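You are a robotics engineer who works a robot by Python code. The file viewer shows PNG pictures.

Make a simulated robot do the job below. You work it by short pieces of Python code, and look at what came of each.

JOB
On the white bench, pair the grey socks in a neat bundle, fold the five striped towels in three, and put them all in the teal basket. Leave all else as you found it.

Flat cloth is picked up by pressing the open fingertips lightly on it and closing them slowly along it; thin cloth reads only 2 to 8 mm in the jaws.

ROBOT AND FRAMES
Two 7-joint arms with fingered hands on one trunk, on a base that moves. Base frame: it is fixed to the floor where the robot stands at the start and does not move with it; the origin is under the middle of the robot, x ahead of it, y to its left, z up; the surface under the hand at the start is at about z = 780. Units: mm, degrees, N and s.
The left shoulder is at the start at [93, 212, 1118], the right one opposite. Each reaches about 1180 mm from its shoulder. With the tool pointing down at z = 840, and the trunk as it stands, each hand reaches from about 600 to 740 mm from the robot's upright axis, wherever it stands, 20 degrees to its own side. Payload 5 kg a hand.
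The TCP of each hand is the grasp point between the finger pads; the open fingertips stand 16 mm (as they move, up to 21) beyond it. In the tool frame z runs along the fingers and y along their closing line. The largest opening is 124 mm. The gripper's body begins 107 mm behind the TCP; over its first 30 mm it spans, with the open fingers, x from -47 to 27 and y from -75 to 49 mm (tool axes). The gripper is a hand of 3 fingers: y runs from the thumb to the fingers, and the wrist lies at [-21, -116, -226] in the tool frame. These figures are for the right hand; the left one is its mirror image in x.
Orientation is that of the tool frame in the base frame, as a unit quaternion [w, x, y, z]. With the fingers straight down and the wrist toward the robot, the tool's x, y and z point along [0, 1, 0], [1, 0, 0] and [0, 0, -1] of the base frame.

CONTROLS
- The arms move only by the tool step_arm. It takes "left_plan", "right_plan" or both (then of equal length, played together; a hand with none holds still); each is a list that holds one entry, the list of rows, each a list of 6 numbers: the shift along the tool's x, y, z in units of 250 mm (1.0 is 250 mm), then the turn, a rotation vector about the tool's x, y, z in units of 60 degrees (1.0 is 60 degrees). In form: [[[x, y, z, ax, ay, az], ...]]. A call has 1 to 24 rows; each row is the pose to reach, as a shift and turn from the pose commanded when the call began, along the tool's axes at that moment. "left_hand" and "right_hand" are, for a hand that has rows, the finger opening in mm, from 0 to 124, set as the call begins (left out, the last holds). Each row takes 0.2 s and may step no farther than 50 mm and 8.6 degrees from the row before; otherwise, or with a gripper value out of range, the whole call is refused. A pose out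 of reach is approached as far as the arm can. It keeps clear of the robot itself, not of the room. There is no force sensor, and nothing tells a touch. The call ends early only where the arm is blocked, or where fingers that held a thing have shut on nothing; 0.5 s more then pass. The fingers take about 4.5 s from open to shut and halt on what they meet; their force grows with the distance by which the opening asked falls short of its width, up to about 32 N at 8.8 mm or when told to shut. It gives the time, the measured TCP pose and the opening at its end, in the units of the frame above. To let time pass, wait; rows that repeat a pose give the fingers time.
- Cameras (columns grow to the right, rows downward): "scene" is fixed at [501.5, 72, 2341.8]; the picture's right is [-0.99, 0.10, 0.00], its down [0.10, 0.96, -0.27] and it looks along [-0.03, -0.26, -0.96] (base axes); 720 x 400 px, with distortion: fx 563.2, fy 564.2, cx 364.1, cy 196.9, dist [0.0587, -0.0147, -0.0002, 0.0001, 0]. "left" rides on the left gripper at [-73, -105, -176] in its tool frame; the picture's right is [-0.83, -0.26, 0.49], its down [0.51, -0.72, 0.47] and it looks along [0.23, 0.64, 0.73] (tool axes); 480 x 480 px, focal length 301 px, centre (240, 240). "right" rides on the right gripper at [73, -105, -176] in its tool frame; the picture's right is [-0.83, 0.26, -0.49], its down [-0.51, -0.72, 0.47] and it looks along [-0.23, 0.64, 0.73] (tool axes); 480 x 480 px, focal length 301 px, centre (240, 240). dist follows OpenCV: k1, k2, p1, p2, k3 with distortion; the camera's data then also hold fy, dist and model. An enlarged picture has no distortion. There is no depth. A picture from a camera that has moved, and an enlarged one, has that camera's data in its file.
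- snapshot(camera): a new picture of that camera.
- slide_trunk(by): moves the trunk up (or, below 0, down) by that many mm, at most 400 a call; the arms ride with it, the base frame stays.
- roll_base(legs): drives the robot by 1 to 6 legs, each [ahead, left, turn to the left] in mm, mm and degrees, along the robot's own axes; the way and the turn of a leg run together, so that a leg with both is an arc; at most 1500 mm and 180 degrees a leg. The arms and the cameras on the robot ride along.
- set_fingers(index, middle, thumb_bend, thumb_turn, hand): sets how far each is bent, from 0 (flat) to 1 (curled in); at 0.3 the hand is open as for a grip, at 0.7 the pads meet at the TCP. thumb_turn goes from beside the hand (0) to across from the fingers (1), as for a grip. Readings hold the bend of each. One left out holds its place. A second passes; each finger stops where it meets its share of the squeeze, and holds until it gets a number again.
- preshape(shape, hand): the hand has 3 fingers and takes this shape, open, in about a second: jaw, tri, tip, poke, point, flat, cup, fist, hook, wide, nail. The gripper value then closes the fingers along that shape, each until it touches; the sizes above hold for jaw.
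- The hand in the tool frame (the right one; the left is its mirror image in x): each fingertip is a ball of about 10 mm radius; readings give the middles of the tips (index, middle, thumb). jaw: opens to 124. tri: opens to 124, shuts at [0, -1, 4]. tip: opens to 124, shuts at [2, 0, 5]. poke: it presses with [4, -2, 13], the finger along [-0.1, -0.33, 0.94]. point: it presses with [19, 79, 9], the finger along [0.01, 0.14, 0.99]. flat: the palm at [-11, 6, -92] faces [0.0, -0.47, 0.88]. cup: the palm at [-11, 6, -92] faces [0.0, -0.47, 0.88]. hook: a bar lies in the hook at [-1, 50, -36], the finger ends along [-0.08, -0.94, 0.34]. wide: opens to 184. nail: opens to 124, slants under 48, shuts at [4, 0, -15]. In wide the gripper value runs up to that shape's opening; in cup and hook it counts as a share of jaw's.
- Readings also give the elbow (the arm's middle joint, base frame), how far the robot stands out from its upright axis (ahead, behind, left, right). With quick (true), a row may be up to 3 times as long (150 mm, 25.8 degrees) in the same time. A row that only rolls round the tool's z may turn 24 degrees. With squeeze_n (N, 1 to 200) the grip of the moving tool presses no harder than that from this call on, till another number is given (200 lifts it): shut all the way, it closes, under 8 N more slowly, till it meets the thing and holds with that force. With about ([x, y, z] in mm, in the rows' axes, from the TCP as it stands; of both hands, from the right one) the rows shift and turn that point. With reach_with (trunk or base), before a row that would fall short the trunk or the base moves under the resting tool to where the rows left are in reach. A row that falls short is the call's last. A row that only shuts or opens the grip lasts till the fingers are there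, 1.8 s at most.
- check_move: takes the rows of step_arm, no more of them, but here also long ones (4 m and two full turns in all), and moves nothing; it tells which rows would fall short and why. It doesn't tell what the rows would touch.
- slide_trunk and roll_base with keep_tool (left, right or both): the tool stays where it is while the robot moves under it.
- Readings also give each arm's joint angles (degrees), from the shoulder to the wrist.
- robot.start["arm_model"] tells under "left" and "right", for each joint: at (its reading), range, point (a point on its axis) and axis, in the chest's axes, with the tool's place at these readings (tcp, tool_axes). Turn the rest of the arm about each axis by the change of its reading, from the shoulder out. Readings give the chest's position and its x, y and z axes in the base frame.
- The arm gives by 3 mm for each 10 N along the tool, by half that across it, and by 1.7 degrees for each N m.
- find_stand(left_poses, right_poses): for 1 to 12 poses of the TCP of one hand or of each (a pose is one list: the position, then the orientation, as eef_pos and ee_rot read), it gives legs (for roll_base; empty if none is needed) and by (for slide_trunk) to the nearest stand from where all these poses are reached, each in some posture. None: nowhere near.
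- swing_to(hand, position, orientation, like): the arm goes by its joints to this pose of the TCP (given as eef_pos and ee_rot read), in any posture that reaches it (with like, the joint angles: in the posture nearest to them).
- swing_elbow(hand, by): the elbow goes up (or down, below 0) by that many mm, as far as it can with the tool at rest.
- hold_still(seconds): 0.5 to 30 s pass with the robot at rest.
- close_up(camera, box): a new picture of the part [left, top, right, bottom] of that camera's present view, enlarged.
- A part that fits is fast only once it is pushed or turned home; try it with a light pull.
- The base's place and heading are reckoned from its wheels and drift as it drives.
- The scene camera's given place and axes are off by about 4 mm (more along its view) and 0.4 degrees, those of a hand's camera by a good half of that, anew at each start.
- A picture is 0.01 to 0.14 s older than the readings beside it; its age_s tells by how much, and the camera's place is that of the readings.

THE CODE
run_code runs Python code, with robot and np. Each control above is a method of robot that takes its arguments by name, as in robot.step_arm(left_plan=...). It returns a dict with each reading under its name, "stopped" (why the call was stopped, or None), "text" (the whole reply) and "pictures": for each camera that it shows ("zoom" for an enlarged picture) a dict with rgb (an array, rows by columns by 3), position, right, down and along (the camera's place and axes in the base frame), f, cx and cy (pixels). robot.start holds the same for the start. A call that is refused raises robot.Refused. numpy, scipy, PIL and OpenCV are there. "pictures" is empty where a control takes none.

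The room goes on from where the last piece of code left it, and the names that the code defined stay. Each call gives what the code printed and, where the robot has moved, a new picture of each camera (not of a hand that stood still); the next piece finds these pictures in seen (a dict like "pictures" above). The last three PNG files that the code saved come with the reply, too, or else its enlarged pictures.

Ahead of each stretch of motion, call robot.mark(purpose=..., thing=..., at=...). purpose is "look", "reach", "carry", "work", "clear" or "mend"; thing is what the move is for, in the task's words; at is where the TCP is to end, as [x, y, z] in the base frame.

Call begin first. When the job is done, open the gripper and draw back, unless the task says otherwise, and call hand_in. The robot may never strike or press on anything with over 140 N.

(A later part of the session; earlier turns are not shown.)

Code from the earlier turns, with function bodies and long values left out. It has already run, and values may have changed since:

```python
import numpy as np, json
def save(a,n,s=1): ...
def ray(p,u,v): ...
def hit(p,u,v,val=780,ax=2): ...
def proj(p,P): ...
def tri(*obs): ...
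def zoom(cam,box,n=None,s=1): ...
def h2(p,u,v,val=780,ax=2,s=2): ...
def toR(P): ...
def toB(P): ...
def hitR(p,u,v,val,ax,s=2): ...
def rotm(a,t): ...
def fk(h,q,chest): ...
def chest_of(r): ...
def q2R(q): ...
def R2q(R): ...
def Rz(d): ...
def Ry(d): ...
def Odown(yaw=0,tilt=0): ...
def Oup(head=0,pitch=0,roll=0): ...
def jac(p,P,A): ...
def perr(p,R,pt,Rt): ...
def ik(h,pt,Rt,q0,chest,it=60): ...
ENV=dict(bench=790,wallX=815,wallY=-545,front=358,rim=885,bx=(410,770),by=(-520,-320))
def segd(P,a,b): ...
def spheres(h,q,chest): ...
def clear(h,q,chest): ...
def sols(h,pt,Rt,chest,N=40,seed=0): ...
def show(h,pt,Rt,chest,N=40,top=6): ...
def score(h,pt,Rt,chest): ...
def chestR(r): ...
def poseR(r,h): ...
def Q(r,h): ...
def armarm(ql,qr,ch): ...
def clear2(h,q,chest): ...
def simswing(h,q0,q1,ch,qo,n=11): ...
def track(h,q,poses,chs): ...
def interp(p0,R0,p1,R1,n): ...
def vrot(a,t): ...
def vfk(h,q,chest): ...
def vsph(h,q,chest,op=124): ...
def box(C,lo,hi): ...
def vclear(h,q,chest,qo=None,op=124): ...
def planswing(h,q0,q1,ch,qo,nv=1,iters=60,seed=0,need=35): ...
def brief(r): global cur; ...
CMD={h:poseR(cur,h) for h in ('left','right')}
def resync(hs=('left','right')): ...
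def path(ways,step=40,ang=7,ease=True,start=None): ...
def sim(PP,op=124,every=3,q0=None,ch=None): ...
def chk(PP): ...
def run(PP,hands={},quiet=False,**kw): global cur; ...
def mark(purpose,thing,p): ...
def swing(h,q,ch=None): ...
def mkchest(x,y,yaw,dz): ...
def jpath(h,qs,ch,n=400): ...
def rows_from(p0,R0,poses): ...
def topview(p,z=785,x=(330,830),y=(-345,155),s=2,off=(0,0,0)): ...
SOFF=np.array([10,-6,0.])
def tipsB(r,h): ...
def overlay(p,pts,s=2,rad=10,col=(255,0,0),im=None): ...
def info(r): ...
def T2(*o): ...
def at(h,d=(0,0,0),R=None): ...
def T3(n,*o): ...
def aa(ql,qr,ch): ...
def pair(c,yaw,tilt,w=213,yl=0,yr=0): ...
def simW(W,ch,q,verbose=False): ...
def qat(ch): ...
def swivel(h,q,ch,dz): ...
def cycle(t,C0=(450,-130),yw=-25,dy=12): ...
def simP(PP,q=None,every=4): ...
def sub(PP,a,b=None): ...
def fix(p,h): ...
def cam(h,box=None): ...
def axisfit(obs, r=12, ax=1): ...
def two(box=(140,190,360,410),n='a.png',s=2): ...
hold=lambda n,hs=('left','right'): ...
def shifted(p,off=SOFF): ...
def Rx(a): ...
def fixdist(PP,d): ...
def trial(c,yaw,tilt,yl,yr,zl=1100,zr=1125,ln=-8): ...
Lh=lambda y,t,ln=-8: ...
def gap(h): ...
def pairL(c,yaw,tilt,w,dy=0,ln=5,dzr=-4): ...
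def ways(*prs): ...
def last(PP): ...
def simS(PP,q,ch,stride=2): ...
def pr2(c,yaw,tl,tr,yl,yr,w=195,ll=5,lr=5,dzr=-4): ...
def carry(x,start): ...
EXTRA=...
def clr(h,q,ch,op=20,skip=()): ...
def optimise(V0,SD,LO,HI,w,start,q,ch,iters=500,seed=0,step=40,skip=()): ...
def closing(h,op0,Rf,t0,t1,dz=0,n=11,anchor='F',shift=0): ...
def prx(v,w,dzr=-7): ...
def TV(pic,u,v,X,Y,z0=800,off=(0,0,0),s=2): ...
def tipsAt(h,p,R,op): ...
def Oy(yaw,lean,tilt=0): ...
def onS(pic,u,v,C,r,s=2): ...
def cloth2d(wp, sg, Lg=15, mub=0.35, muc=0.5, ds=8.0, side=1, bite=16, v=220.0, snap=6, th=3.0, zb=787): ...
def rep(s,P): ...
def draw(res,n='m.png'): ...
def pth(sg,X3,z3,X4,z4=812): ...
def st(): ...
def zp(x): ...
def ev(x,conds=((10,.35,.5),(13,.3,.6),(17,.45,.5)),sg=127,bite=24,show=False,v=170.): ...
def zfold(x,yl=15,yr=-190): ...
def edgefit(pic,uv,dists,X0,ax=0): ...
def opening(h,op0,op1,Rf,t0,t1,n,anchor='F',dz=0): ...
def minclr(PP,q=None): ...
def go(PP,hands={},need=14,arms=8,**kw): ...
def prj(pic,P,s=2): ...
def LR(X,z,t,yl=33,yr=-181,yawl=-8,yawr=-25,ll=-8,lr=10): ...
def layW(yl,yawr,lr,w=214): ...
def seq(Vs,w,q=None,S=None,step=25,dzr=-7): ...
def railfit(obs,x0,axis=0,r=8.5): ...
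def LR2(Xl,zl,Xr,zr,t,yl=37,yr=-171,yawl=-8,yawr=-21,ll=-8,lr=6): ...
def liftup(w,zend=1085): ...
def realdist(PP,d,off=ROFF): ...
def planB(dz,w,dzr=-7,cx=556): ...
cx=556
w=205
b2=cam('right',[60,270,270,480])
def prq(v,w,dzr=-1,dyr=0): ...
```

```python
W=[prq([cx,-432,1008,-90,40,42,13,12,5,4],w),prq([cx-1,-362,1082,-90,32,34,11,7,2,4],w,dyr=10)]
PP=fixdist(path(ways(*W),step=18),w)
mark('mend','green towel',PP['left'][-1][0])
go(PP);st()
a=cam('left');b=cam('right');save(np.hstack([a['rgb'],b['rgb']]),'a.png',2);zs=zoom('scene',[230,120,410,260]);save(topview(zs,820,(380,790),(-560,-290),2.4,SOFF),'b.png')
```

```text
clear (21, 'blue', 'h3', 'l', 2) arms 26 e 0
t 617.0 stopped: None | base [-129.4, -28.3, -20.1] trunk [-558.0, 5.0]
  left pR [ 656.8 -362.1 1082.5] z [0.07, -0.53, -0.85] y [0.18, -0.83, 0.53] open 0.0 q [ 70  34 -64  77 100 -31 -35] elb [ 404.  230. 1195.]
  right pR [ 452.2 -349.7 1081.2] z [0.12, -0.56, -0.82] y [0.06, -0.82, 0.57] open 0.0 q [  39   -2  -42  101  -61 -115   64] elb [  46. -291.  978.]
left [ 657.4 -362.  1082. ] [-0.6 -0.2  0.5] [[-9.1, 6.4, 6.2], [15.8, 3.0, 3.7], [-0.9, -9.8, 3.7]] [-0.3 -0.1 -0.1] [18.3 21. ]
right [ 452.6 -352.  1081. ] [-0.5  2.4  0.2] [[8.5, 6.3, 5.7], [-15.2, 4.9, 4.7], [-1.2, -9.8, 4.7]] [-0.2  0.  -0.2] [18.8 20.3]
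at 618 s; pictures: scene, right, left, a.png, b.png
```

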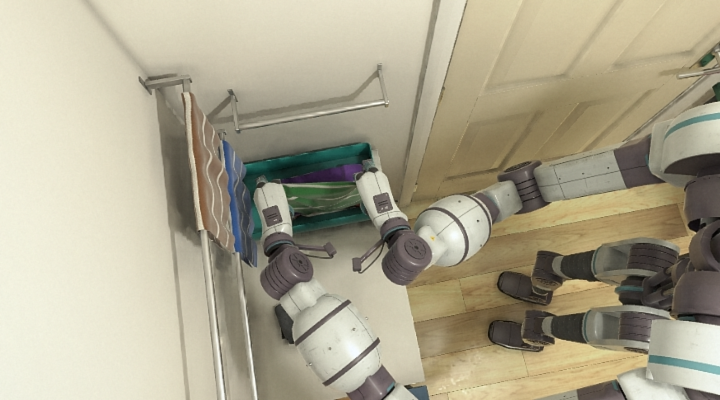

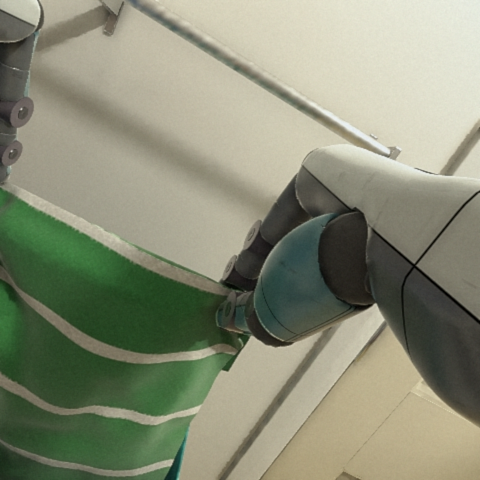

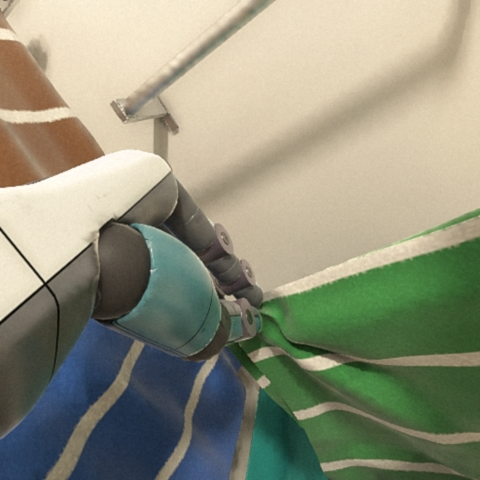

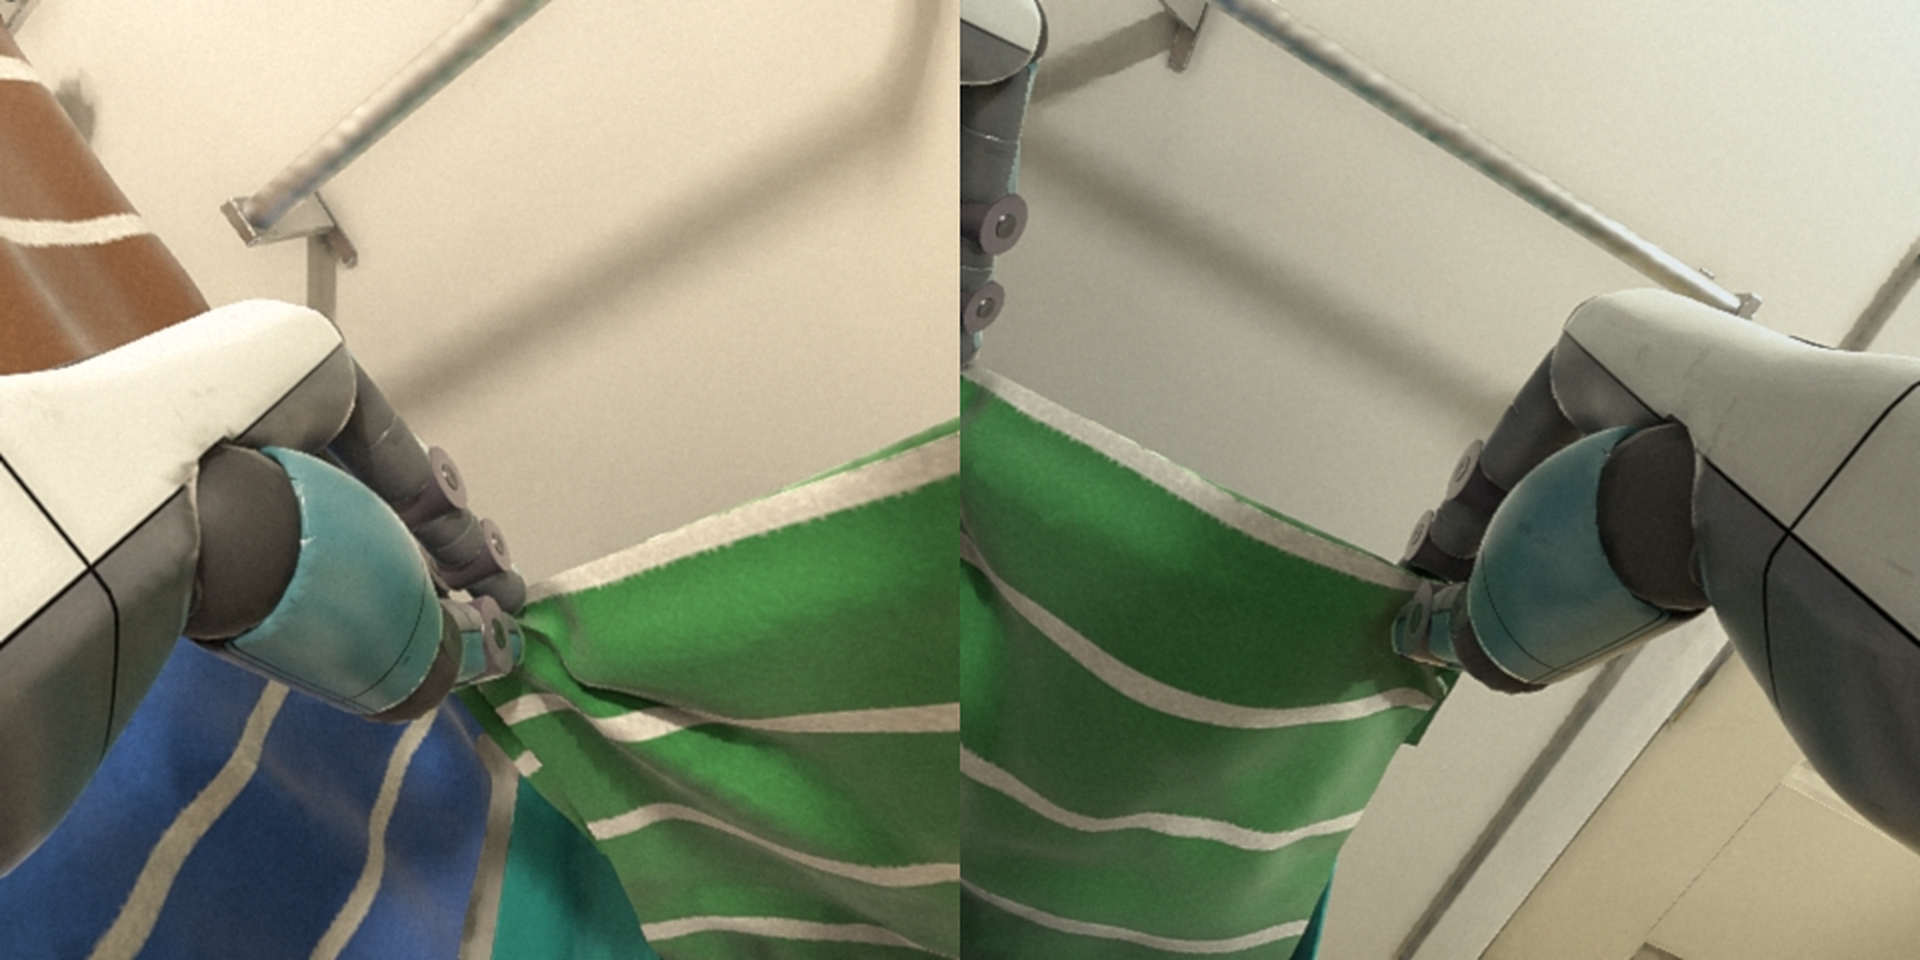

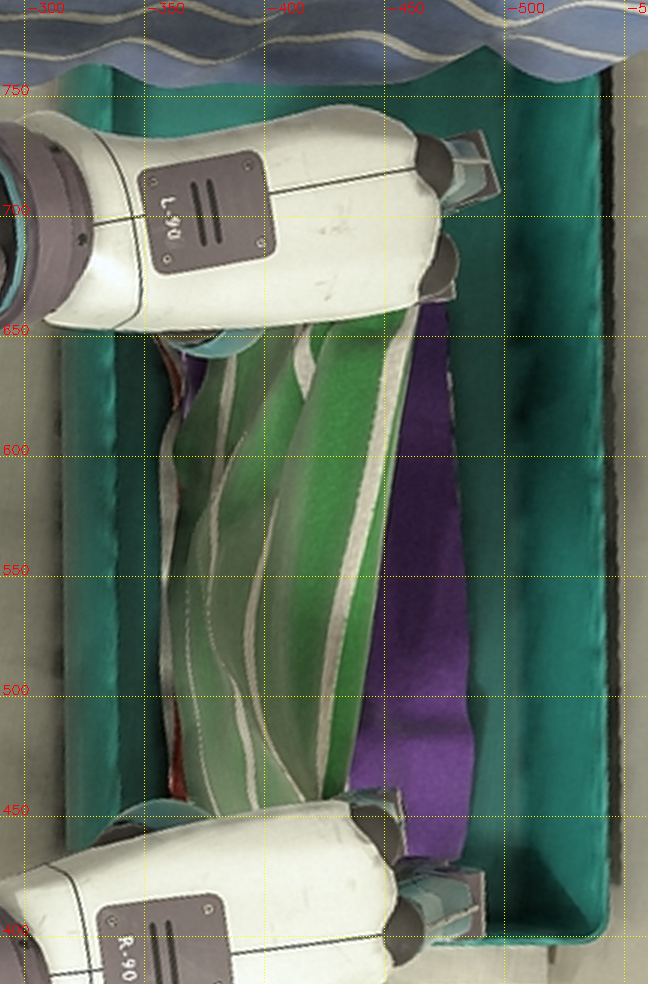

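```python
W=[prq([cx,-366,1062,-90,34,36,11,7,3,4],w,dyr=12),prq([cx,-391,1035,-90,38,39,12,8,4,4],w,dyr=10),prq([cx,-430,999,-90,42,42,12,9,5,4],w,dyr=7),prq([cx,-494,941,-90,45,45,13,10,6,3],w,dyr=3)]
PP=fixdist(path(ways(*W),step=15),w)
mark('work','green towel',PP['left'][-1][0])
go(PP);st()
a=cam('left');b=cam('right');save(np.hstack([a['rgb'],b['rgb']]),'a.png',2);zs=zoom('scene',[230,120,410,260]);save(topview(zs,815,(380,790),(-560,-290),2.4,SOFF),'b.png')
```

```text
clear (20, 'blue', 'h3', 'l', 3) arms 26 e 0
t 622.2 stopped: None | base [-129.4, -28.3, -20.1] trunk [-558.0, 5.0]
  left pR [ 658.6 -494.4  942.2] z [0.09, -0.69, -0.72] y [0.23, -0.69, 0.68] open 0.0 q [ 57   9 -44  49 114 -29 -75] elb [ 328.   61. 1082.]
  right pR [ 452.8 -489.4  940.4] z [0.17, -0.7, -0.7] y [0.08, -0.69, 0.72] open 0.0 q [ 32  10 -40  90 -61 -96  82] elb [ -41. -360.  951.]
left [ 658.5 -494.   941. ] [ 0.2 -0.4  1.2] [[-9.1, 6.4, 6.2], [15.8, 3.0, 3.7], [-0.9, -9.8, 3.7]] [ 0.2 -0.1  0.1] [18.3 21. ]
right [ 453.5 -491.   940. ] [-0.7  1.6  0.4] [[8.5, 6.3, 5.7], [-15.2, 4.9, 4.7], [-0.7, -10.1, 4.1]] [-0.2 -0.4  0.1] [18.9 20.9]
at 624 s; pictures: scene, right, left, a.png, b.png
```

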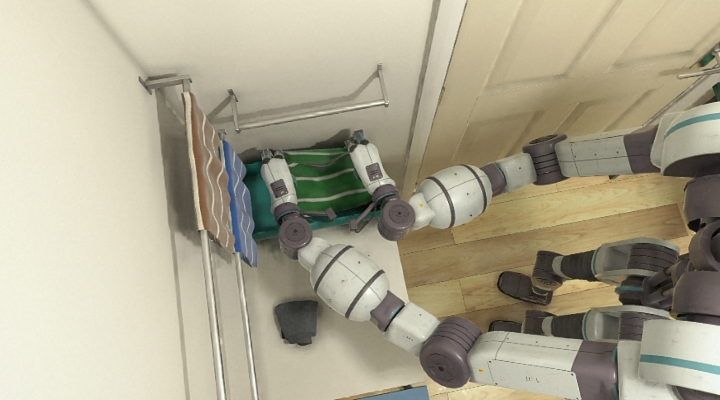

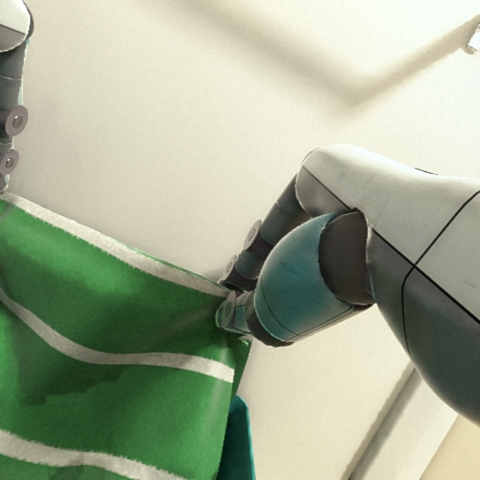

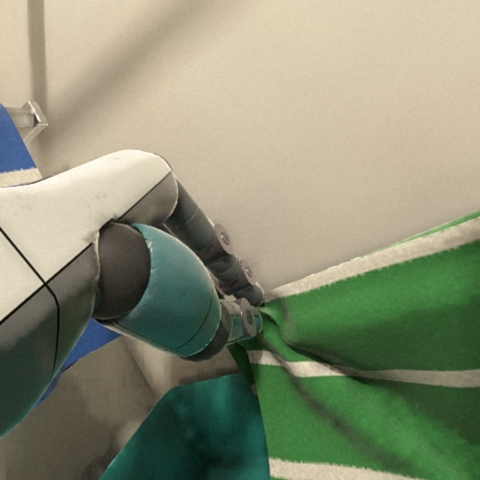

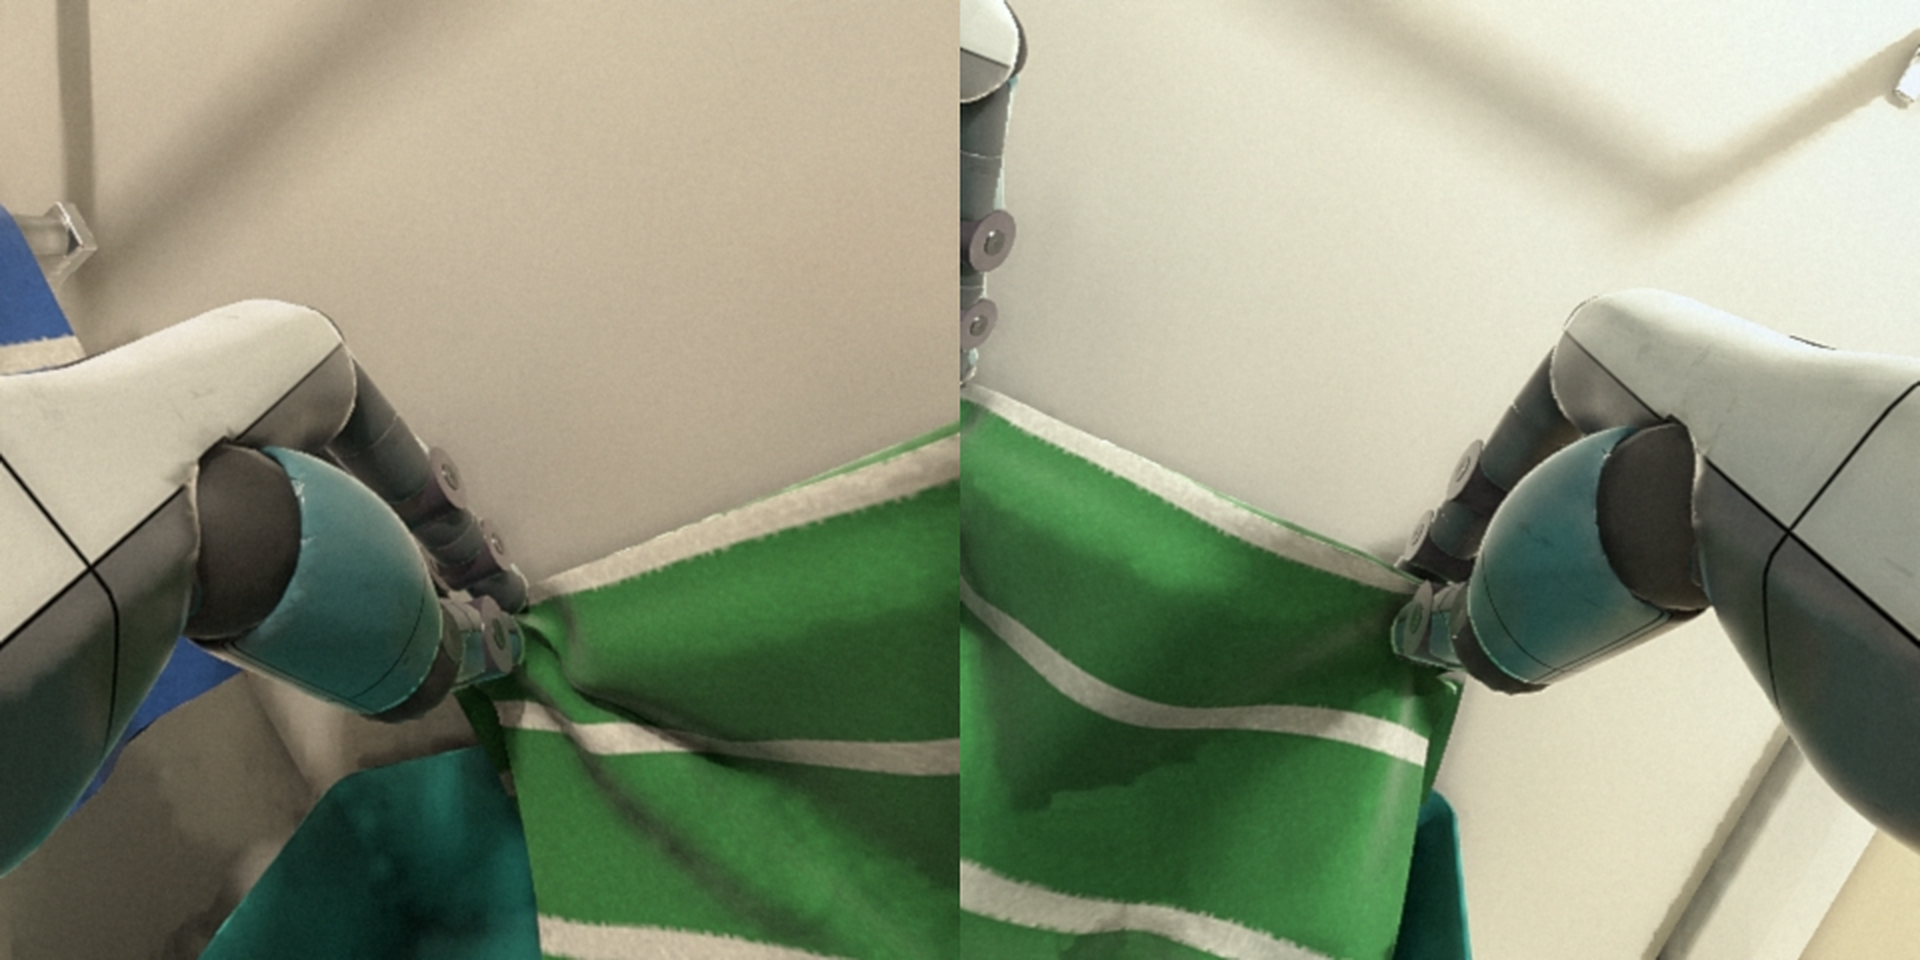

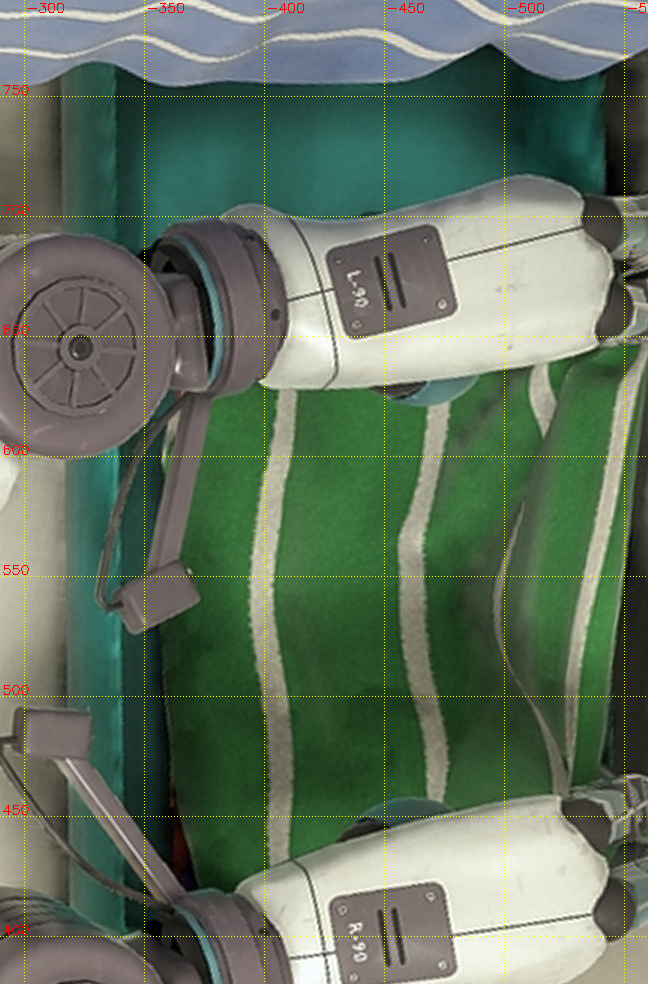

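```python
W=[prq([cx,-476,924,-90,36,38,15,12,3,2],w,dyr=5),prq([cx,-434,881,-90,16,16,14,15,-1,2],w,dyr=9),prq([cx,-390,839,-90,0,-2,17,18,-3,1],w,dzr=-6,dyr=11)]
PP=fixdist(path(ways(*W),step=13,ang=5.5),w);simP(PP)
mark('work','green towel',PP['left'][-1][0])
go(PP);st()
a=cam('left');b=cam('right');save(np.hstack([a['rgb'],b['rgb']]),'a.png',2);zs=zoom('scene',[230,120,410,260]);save(topview(zs,822,(380,790),(-560,-290),2.4,SOFF),'b.png')
```

```text
sim n 14 e 0 clear (18, 'basket', 'th', 'r', 13) lim (18, 'r', 6, 9) arms (27, 'cam', 'cam', 0) |q6|min 24
    [ 74  16 -84  51  81 -38 -18] [ 28   1 -24  93 -24 -97  65] Relb [ -29. -289.  938.]
clear (18, 'basket', 'th', 'r', 13) arms 27 e 0
t 627.1 stopped: None | base [-129.4, -28.4, -20.1] trunk [-558.0, 5.0]
  left pR [ 659.3 -391.3  840.2] z [0.05, 0.0, -1.0] y [0.29, -0.96, 0.01] open 0.0 q [ 75  16 -86  51  82 -37 -18] elb [ 397.   78. 1192.]
  right pR [ 453.7 -377.8  833.3] z [0.01, 0.03, -1.0] y [0.31, -0.95, -0.03] open 0.0 q [ 28   1 -24  93 -24 -97  66] elb [ -31. -287.  937.]
left [ 658.3 -390.   839. ] [ 1.  -1.3  1.2] [[-9.1, 6.4, 6.2], [15.8, 3.0, 3.7], [-0.9, -9.8, 3.7]] [0.1 0.  0.1] [18.3 21. ]
right [ 453.7 -379.   833. ] [-0.   1.3  0.3] [[8.5, 6.3, 5.7], [-15.2, 4.9, 4.7], [-0.6, -10.2, 3.5]] [-0.1 -0.3  0.1] [19. 21.]
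at 627 s; pictures: scene, right, left, a.png, b.png
```

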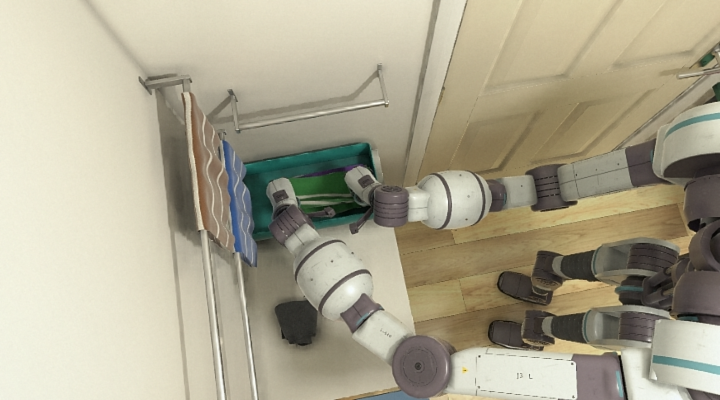

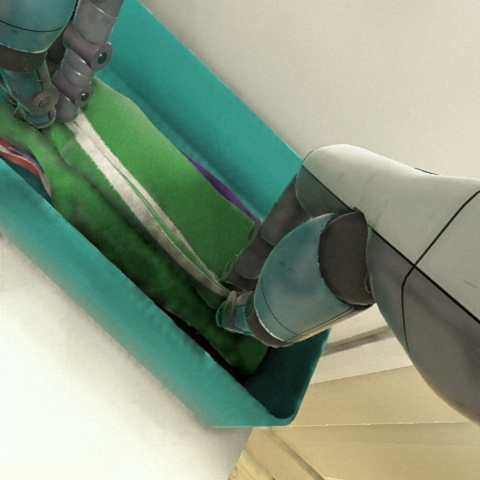

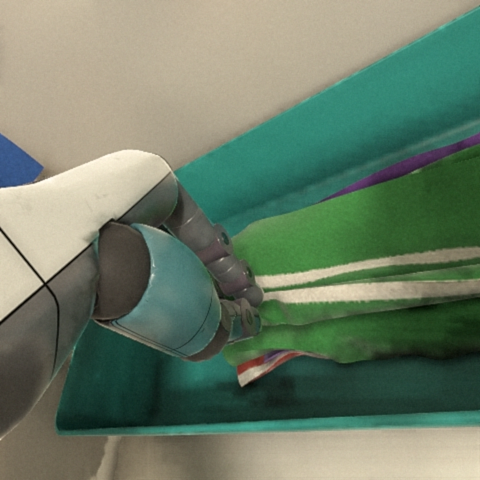

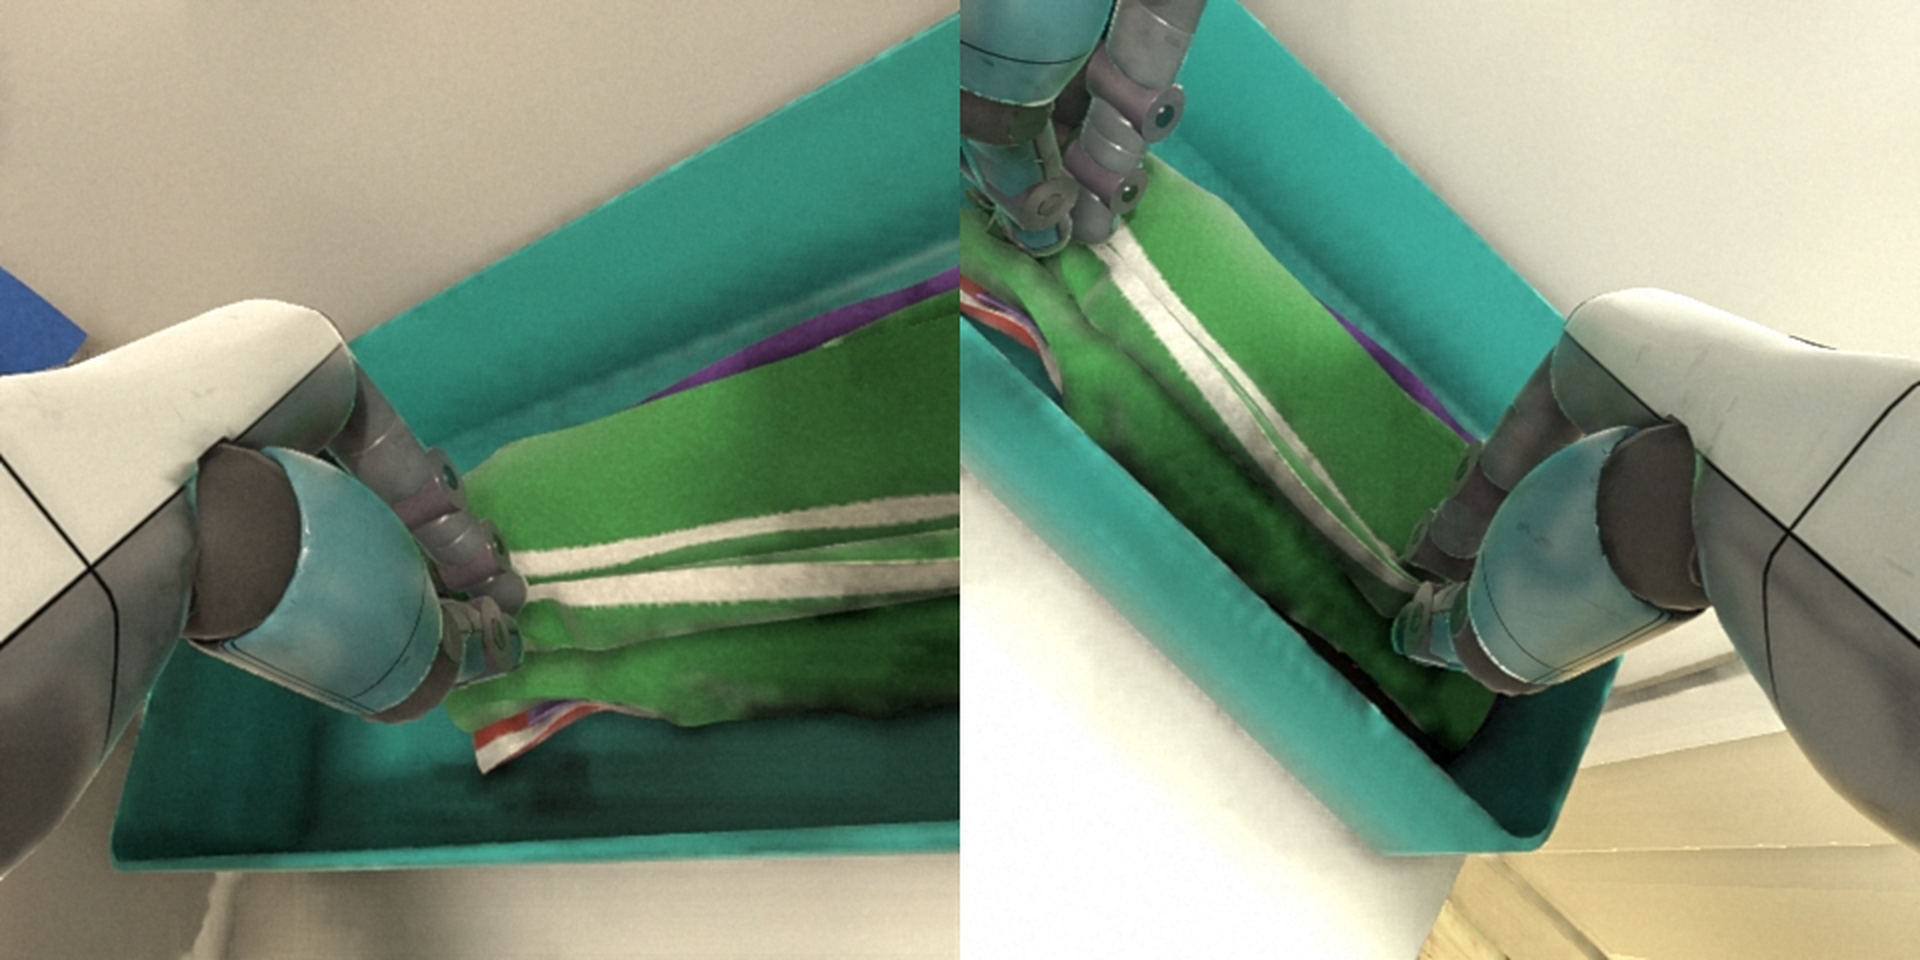

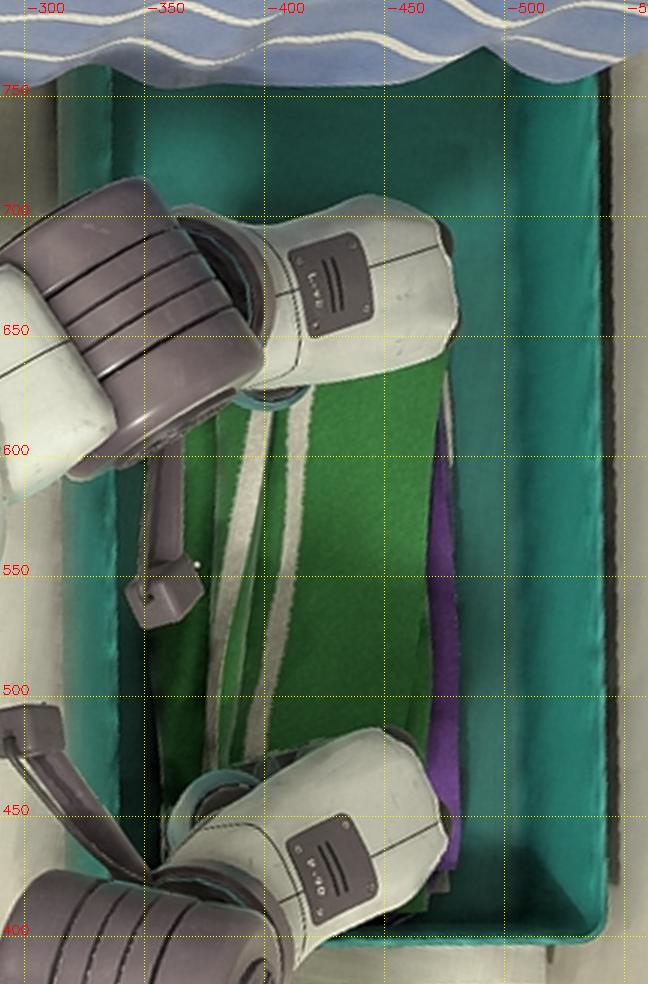

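```python
print({k:v for k,v in ENV.items()})
S0=dict(CMD)
REL={h:[at(h,(0,y,z)) for y,z in((1,0),(3,0),(5,2),(8,6),(12,12),(16,20),(19,32),(20,48))] for h in CMD};q=simP(REL);S={h:REL[h][-1] for h in CMD}
for tl,tr,yl,yr,lr in((30,30,-8,-12,5),(40,40,-8,-15,8),(50,50,-8,-12,8),(50,50,-10,-20,12)):
    W={'left':[((640,-330,1000),Odown(-70,20)),((600,-230,1250),Odown(-35,tl)),((670,-238,1440),Odown(yl,tl)),((738,-238,1401),Odown(yl,tl)),((735,-255,1494),Odown(yl,tl))],
       'right':[((450,-350,1000),Oy(-66,12,25)),((510,-390,1280),Oy(-35,12,tr)),((675,-440,1430),Oy(yr,lr,tr)),((744,-447,1386),Oy(yr,lr,tr)),((686,-447,1410),Oy(yr,lr,tr))]}
    print('---',tl,tr,yl,yr,lr);qq=q;SS=S;E=EXTRA.pop('brown')
    for i in range(5):
        P=path({h:[W[h][i]] for h in W},start=SS,step=30);qq=simP(P,qq);SS={h:P[h][-1] for h in P}
    EXTRA['brown']=E
```

```text
{'bench': 780, 'wallX': 813, 'wallY': -543, 'front': 365, 'rim': 872, 'bx': (398, 778), 'by': (-513, -321)}
sim n 8 e 0 clear (14, 'basket', 'th', 'r', 2) lim (12, 'r', 6, 7) arms (33, 'cam', 'cam', 0) |q6|min 37
    [ 78  21 -86  60  80 -40 -13] [  30   -1  -25   97  -25 -103   64] Relb [ -14. -281.  943.]
--- 30 30 -8 -12 5
sim n 7 e 0 clear (20, 'blue', 'h3', 'l', 0) lim (12, 'r', 6, 0) arms (34, 'cam', 'cam', 0) |q6|min 27
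    [ 76  37 -81  83  73 -27   0] [ 28   5 -37 111 -43 -97  70] Relb [ -49. -311.  934.]
sim n 12 e 0 clear (46, 'blue', 'h3', 'l', 0) lim (18, 'r', 6, 0) arms (12, 'cam', 'cam', 6) |q6|min 27
    [ 77  47 -62 117  27 -67  58] [ 50   9 -24 119  -7 -95  40] Relb [  77. -411. 1046.]
sim n 10 e 0 clear (10, 'frame', 'fore360', 'r', 9) lim (19, 'l', 6, 9) arms (13, 'cam', 'cam', 5) |q6|min 68
    [ 95  32 -61 100  25 -96  62] [ 75   7 -19  84  20 -79  16] Relb [ 179. -447. 1223.]
sim n 5 e 0 clear (11, 'frame', 'fore360', 'r', 0) lim (20, 'l', 6, 0) arms (20, 'cam', 'cam', 0) |q6|min 69
    [ 93  32 -62  92  23 -87  61] [ 77   4 -21  72  19 -69  14] Relb [ 193. -427. 1231.]
sim n 6 e 0 clear (8, 'frame', 'fore280', 'r', 5) lim (26, 'l', 6, 3) arms (22, 'cam', 'cam', 1) |q6|min 69
    [100  28 -60  86  27 -89  56] [ 74   7 -20  83  20 -76  15] Relb [ 176. -446. 1214.]
--- 40 40 -8 -15 8
sim n 7 e 0 clear (20, 'blue', 'h3', 'l', 0) lim (12, 'r', 6, 0) arms (34, 'cam', 'cam', 0) |q6|min 27
    [ 76  37 -81  83  73 -27   0] [ 28   5 -37 111 -43 -97  70] Relb [ -49. -311.  934.]
sim n 12 e 0 clear (47, 'blue', 'h3', 'l', 0) lim (18, 'r', 6, 0) arms (10, 'cam', 'cam', 6) |q6|min 27
    [ 67  47 -55 120  13 -62  60] [ 48  12 -29 122 -15 -87  45] Relb [  47. -426. 1031.]
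sim n 10 e 0 clear (-9, 'frame', 'elbow', 'r', 8) lim (21, 'l', 6, 9) arms (9, 'cam', 'cam', 5) |q6|min 64
    [ 87  31 -54 105  10 -94  59] [ 71  11 -24  91  15 -69  27] Relb [ 152. -467. 1192.]
sim n 5 e 0 clear (-7, 'frame', 'elbow', 'r', 0) lim (22, 'l', 6, 0) arms (15, 'cam', 'cam', 0) |q6|min 59
    [ 84  31 -55  97   9 -85  59] [ 72   8 -25  79  13 -59  26] Relb [ 169. -445. 1198.]
sim n 6 e 0 clear (-8, 'frame', 'elbow', 'r', 5) lim (28, 'l', 6, 3) arms (14, 'cam', 'cam', 1) |q6|min 60
    [ 92  27 -54  92  12 -87  54] [ 70  11 -24  89  15 -67  26] Relb [ 149. -466. 1184.]
--- 50 50 -8 -12 8
sim n 7 e 0 clear (20, 'blue', 'h3', 'l', 0) lim (12, 'r', 6, 0) arms (34, 'cam', 'cam', 0) |q6|min 27
    [ 76  37 -81  83  73 -27   0] [ 28   5 -37 111 -43 -97  70] Relb [ -49. -311.  934.]
sim n 12 e 0 clear (37, 'wallY', 'elbow', 'r', 11) lim (18, 'r', 6, 0) arms (8, 'cam', 'cam', 6) |q6|min 27
    [ 55  44 -47 122  -1 -56  60] [ 45  16 -33 122 -25 -79  52] Relb [  19. -441. 1021.]
sim n 10 e 0 clear (-40, 'frame', 'fore360', 'r', 9) lim (22, 'l', 4, 0) arms (8, 'cam', 'cam', 4) |q6|min 57
    [ 77  28 -47 109  -6 -89  54] [ 69  18 -30  94  14 -57  35] Relb [ 115. -507. 1181.]
sim n 5 e 0 clear (-38, 'frame', 'fore360', 'r', 0) lim (27, 'l', 6, 0) arms (15, 'cam', 'cam', 0) |q6|min 47
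    [ 75  29 -47 101  -7 -80  56] [ 70  14 -32  82  12 -47  34] Relb [ 139. -480. 1183.]
sim n 6 e 0 clear (-40, 'frame', 'fore360', 'r', 5) lim (32, 'l', 6, 5) arms (16, 'cam', 'cam', 1) |q6|min 48
    [ 83  25 -46  96  -3 -83  51] [ 68  18 -31  92  14 -54  35] Relb [ 113. -505. 1173.]
--- 50 50 -10 -20 12
sim n 7 e 0 clear (20, 'blue', 'h3', 'l', 0) lim (12, 'r', 6, 0) arms (34, 'cam', 'cam', 0) |q6|min 27
    [ 76  37 -81  83  73 -27   0] [ 28   5 -37 111 -43 -97  70] Relb [ -49. -311.  934.]
sim n 12 e 0 clear (37, 'wallY', 'elbow', 'r', 11) lim (18, 'r', 6, 0) arms (8, 'cam', 'cam', 6) |q6|min 27
    [ 55  44 -47 122  -1 -56  60] [ 45  16 -33 122 -25 -79  52] Relb [  19. -441. 1021.]
sim n 10 e 0 clear (-15, 'frame', 'elbow', 'r', 9) lim (22, 'l', 4, 0) arms (8, 'cam', 'cam', 4) |q6|min 58
    [ 77  29 -47 109  -4 -87  54] [ 68  14 -29  95   3 -62  42] Relb [ 132. -477. 1167.]
sim n 5 e 0 clear (-14, 'frame', 'elbow', 'r', 0) lim (29, 'l', 6, 0) arms (17, 'cam', 'cam', 0) |q6|min 53
    [ 75  30 -47 101  -5 -78  56] [ 69  10 -30  83  -1 -53  43] Relb [ 151. -452. 1171.]
sim n 6 e 0 clear (-12, 'frame', 'elbow', 'r', 5) lim (33, 'r', 2, 0) arms (10, 'cam', 'cam', 2) |q6|min 53
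    [ 83  26 -46  97  -1 -81  51] [ 67  14 -29  93   2 -60  42] Relb [ 128. -475. 1160.]
at 627 s; pictures: none, as the robot has not moved
```

```python
RBl=Odown(-8,30);RBr=Oy(-10,5,30)
def seqW(W,q=None,S=None,step=30):
    S=dict(S or CMD)
    for i in range(len(W['left'])):
        P=path({h:[W[h][i]] for h in W},start=S,step=step);q=simP(P,q);S={h:P[h][-1] for h in P}
    return q,S
E=EXTRA.pop('brown')
for sh in (130,190):
    yL=-238+sh;yR=-447+sh
    W={'left':[((640,-325,1000),Odown(-72,20)),((610,-225,1250),Odown(-38,28)),((690,-238,1455),RBl),((738,-238,1401),RBl),((730,yL,1422),RBl),((684,yL,1424),RBl),((738,yL,1401),RBl),((735,yL-18,1496),RBl)],
       'right':[((445,-350,1000),Oy(-66,12,25)),((470,-370,1200),Oy(-45,12,30)),((520,-385,1330),Oy(-28,10,30)),((520,-385,1330),Oy(-28,10,30)),((680,yR,1430),RBr),((744,yR,1386),RBr),((744,yR,1386),RBr),((686,yR,1410),RBr)]}
    print('---',sh);qq,SS=seqW(W,q,S)
EXTRA['brown']=E
```

```text
--- 130
sim n 7 e 0 clear (20, 'blue', 'h3', 'l', 0) lim (12, 'r', 6, 0) arms (34, 'cam', 'cam', 0) |q6|min 27
    [ 76  38 -80  83  79 -27  -7] [ 27   5 -37 112 -43 -97  69] Relb [ -53. -312.  933.]
sim n 12 e 0 clear (45, 'blue', 'h3', 'l', 0) lim (18, 'r', 6, 0) arms (25, 'cam', 'cam', 7) |q6|min 27
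    [ 79  49 -64 115  33 -63  55] [ 41   9 -30 123 -22 -97  48] Relb [  26. -382.  994.]
sim n 10 e 0 clear (46, 'frame', 'elbow', 'r', 9) lim (18, 'r', 6, 0) arms (30, 'cam', 'cam', 0) |q6|min 64
    [ 98  33 -63  97  27 -93  62] [ 56   8 -22 117   1 -96  34] Relb [ 106. -422. 1081.]
sim n 5 e 0 clear (43, 'wallX', 'kn', 'l', 4) lim (19, 'r', 6, 0) arms (87, 'cam', 'h3', 3) |q6|min 86
    [ 94  33 -64  92  25 -86  62] [ 56   8 -22 117   1 -96  34] Relb [ 106. -422. 1081.]
sim n 9 e 0 clear (43, 'frame', 'elbow', 'r', 1) lim (20, 'r', 6, 0) arms (27, 'cam', 'cam', 6) |q6|min 83
    [ 93  47 -60 103  31 -85  59] [ 75   0 -24  88  14 -83  21] Relb [ 205. -389. 1214.]
sim n 5 e 0 clear (40, 'wallX', 'kn', 'r', 4) lim (21, 'r', 2, 3) arms (24, 'cam', 'cam', 1) |q6|min 73
    [ 93  48 -60 109  32 -90  61] [ 75  -2 -25  78  13 -73  21] Relb [ 212. -371. 1216.]
sim n 2 e 0 clear (40, 'wallX', 'kn', 'r', 0) lim (21, 'r', 2, 0) arms (30, 'cam', 'cam', 1) |q6|min 73
    [ 91  48 -61 103  30 -84  59] [ 75  -2 -25  78  13 -73  21] Relb [ 212. -371. 1216.]
sim n 6 e 0 clear (44, 'wallX', 'kn', 'l', 0) lim (21, 'r', 2, 0) arms (26, 'cam', 'cam', 1) |q6|min 74
    [ 99  42 -59  97  34 -88  54] [ 73   0 -24  88  14 -81  22] Relb [ 200. -387. 1202.]
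--- 190
sim n 7 e 0 clear (20, 'blue', 'h3', 'l', 0) lim (12, 'r', 6, 0) arms (34, 'cam', 'cam', 0) |q6|min 27
    [ 76  38 -80  83  79 -27  -7] [ 27   5 -37 112 -43 -97  69] Relb [ -53. -312.  933.]
sim n 12 e 0 clear (45, 'blue', 'h3', 'l', 0) lim (18, 'r', 6, 0) arms (25, 'cam', 'cam', 7) |q6|min 27
    [ 79  49 -64 115  33 -63  55] [ 41   9 -30 123 -22 -97  48] Relb [  26. -382.  994.]
sim n 10 e 0 clear (46, 'frame', 'elbow', 'r', 9) lim (18, 'r', 6, 0) arms (30, 'cam', 'cam', 0) |q6|min 64
    [ 98  33 -63  97  27 -93  62] [ 56   8 -22 117   1 -96  34] Relb [ 106. -422. 1081.]
sim n 5 e 0 clear (43, 'wallX', 'kn', 'l', 4) lim (19, 'r', 6, 0) arms (87, 'cam', 'h3', 3) |q6|min 86
    [ 94  33 -64  92  25 -86  62] [ 56   8 -22 117   1 -96  34] Relb [ 106. -422. 1081.]
sim n 10 e 0 clear (44, 'wallX', 'kn', 'l', 0) lim (19, 'r', 2, 9) arms (27, 'cam', 'cam', 7) |q6|min 83
    [ 92  54 -58 106  34 -83  57] [ 74  -4 -27  90  11 -85  25] Relb [ 216. -359. 1214.]
sim n 5 e 0 clear (40, 'wallX', 'kn', 'r', 4) lim (17, 'r', 2, 4) arms (24, 'cam', 'cam', 1) |q6|min 75
    [ 92  55 -58 113  35 -87  60] [ 75  -6 -28  79   9 -75  25] Relb [ 221. -343. 1215.]
sim n 2 e 0 clear (40, 'wallX', 'kn', 'r', 0) lim (17, 'r', 2, 0) arms (30, 'cam', 'cam', 1) |q6|min 75
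    [ 90  54 -59 106  33 -81  58] [ 75  -6 -28  79   9 -75  25] Relb [ 221. -343. 1215.]
sim n 6 e 0 clear (44, 'wallX', 'kn', 'l', 0) lim (18, 'r', 2, 0) arms (26, 'cam', 'cam', 1) |q6|min 76
    [ 98  49 -57 100  37 -86  53] [ 73  -4 -27  89  10 -83  25] Relb [ 211. -358. 1201.]
at 627 s; pictures: none, as the robot has not moved
```

```python
mark('clear','green towel',REL['left'][-1][0])
go({h:[REL[h][0]]+REL[h] for h in REL},{'left':20,'right':20},need=12,quiet=True)
W={'left':[((640,-325,1000),Odown(-72,20)),((610,-225,1250),Odown(-38,28)),((645,-232,1410),Odown(-16,30)),((700,-238,1460),RBl)],
   'right':[((445,-350,1000),Oy(-66,12,25)),((470,-370,1200),Oy(-45,12,30)),((500,-380,1290),Oy(-33,10,30)),((525,-385,1335),Oy(-27,10,30))]}
PP=path(W,step=38);simP(PP)
mark('reach','brown towel',(700,-238,1460))
go({h:PP[h][:3] for h in PP},quiet=True)
go({h:PP[h][3:] for h in PP},{'left':48,'right':48});st()
a=cam('left');b=cam('right');save(np.hstack([a['rgb'],b['rgb']]),'a.png',2);zs=zoom('scene',[150,60,410,300],'b.png',2)
```

```text
clear (14, 'basket', 'th', 'r', 3) arms 33 e 0
sim n 20 e 0 clear (20, 'blue', 'h3', 'l', 0) lim (12, 'r', 6, 0) arms (26, 'cam', 'cam', 9) |q6|min 27
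    [ 99  33 -63  95  28 -92  62] [ 57   8 -21 116   2 -95  33] Relb [ 109. -423. 1086.]
clear (20, 'blue', 'h3', 'l', 0) arms 36 e 0
clear (36, 'blue', 'h3', 'l', 0) arms 26 e 0
t 636.0 stopped: None | base [-129.4, -28.3, -20.1] trunk [-558.0, 5.0]
  left pR [ 699.2 -238.7 1460. ] z [0.5, -0.07, -0.86] y [0.85, -0.12, 0.5] open 45.1 q [ 97  32 -61  95  27 -92  60] elb [ 442.  201. 1387.]
  right pR [ 524.1 -383.4 1334.1] z [0.52, -0.1, -0.85] y [0.73, -0.47, 0.5] open 46.6 q [ 58  13 -25 117   5 -95  38] elb [  98. -457. 1101.]
left [ 700. -238. 1460.] [-0.8 -0.7  0. ] [[-9.8, 33.5, 4.7], [16.4, 34.3, 5.2], [0.2, -34.6, 4.1]] [-0.1 -0.3 -0.2] [68.8 70.8]
right [ 525. -385. 1335.] [-0.9  1.6 -0.9] [[8.1, 33.7, 5.2], [-15.9, 34.4, 5.2], [0.5, -35.3, 3.2]] [-0.3 -0.1  0.1] [69.4 71.6]
at 636 s; pictures: scene, right, left, a.png, b.png
```

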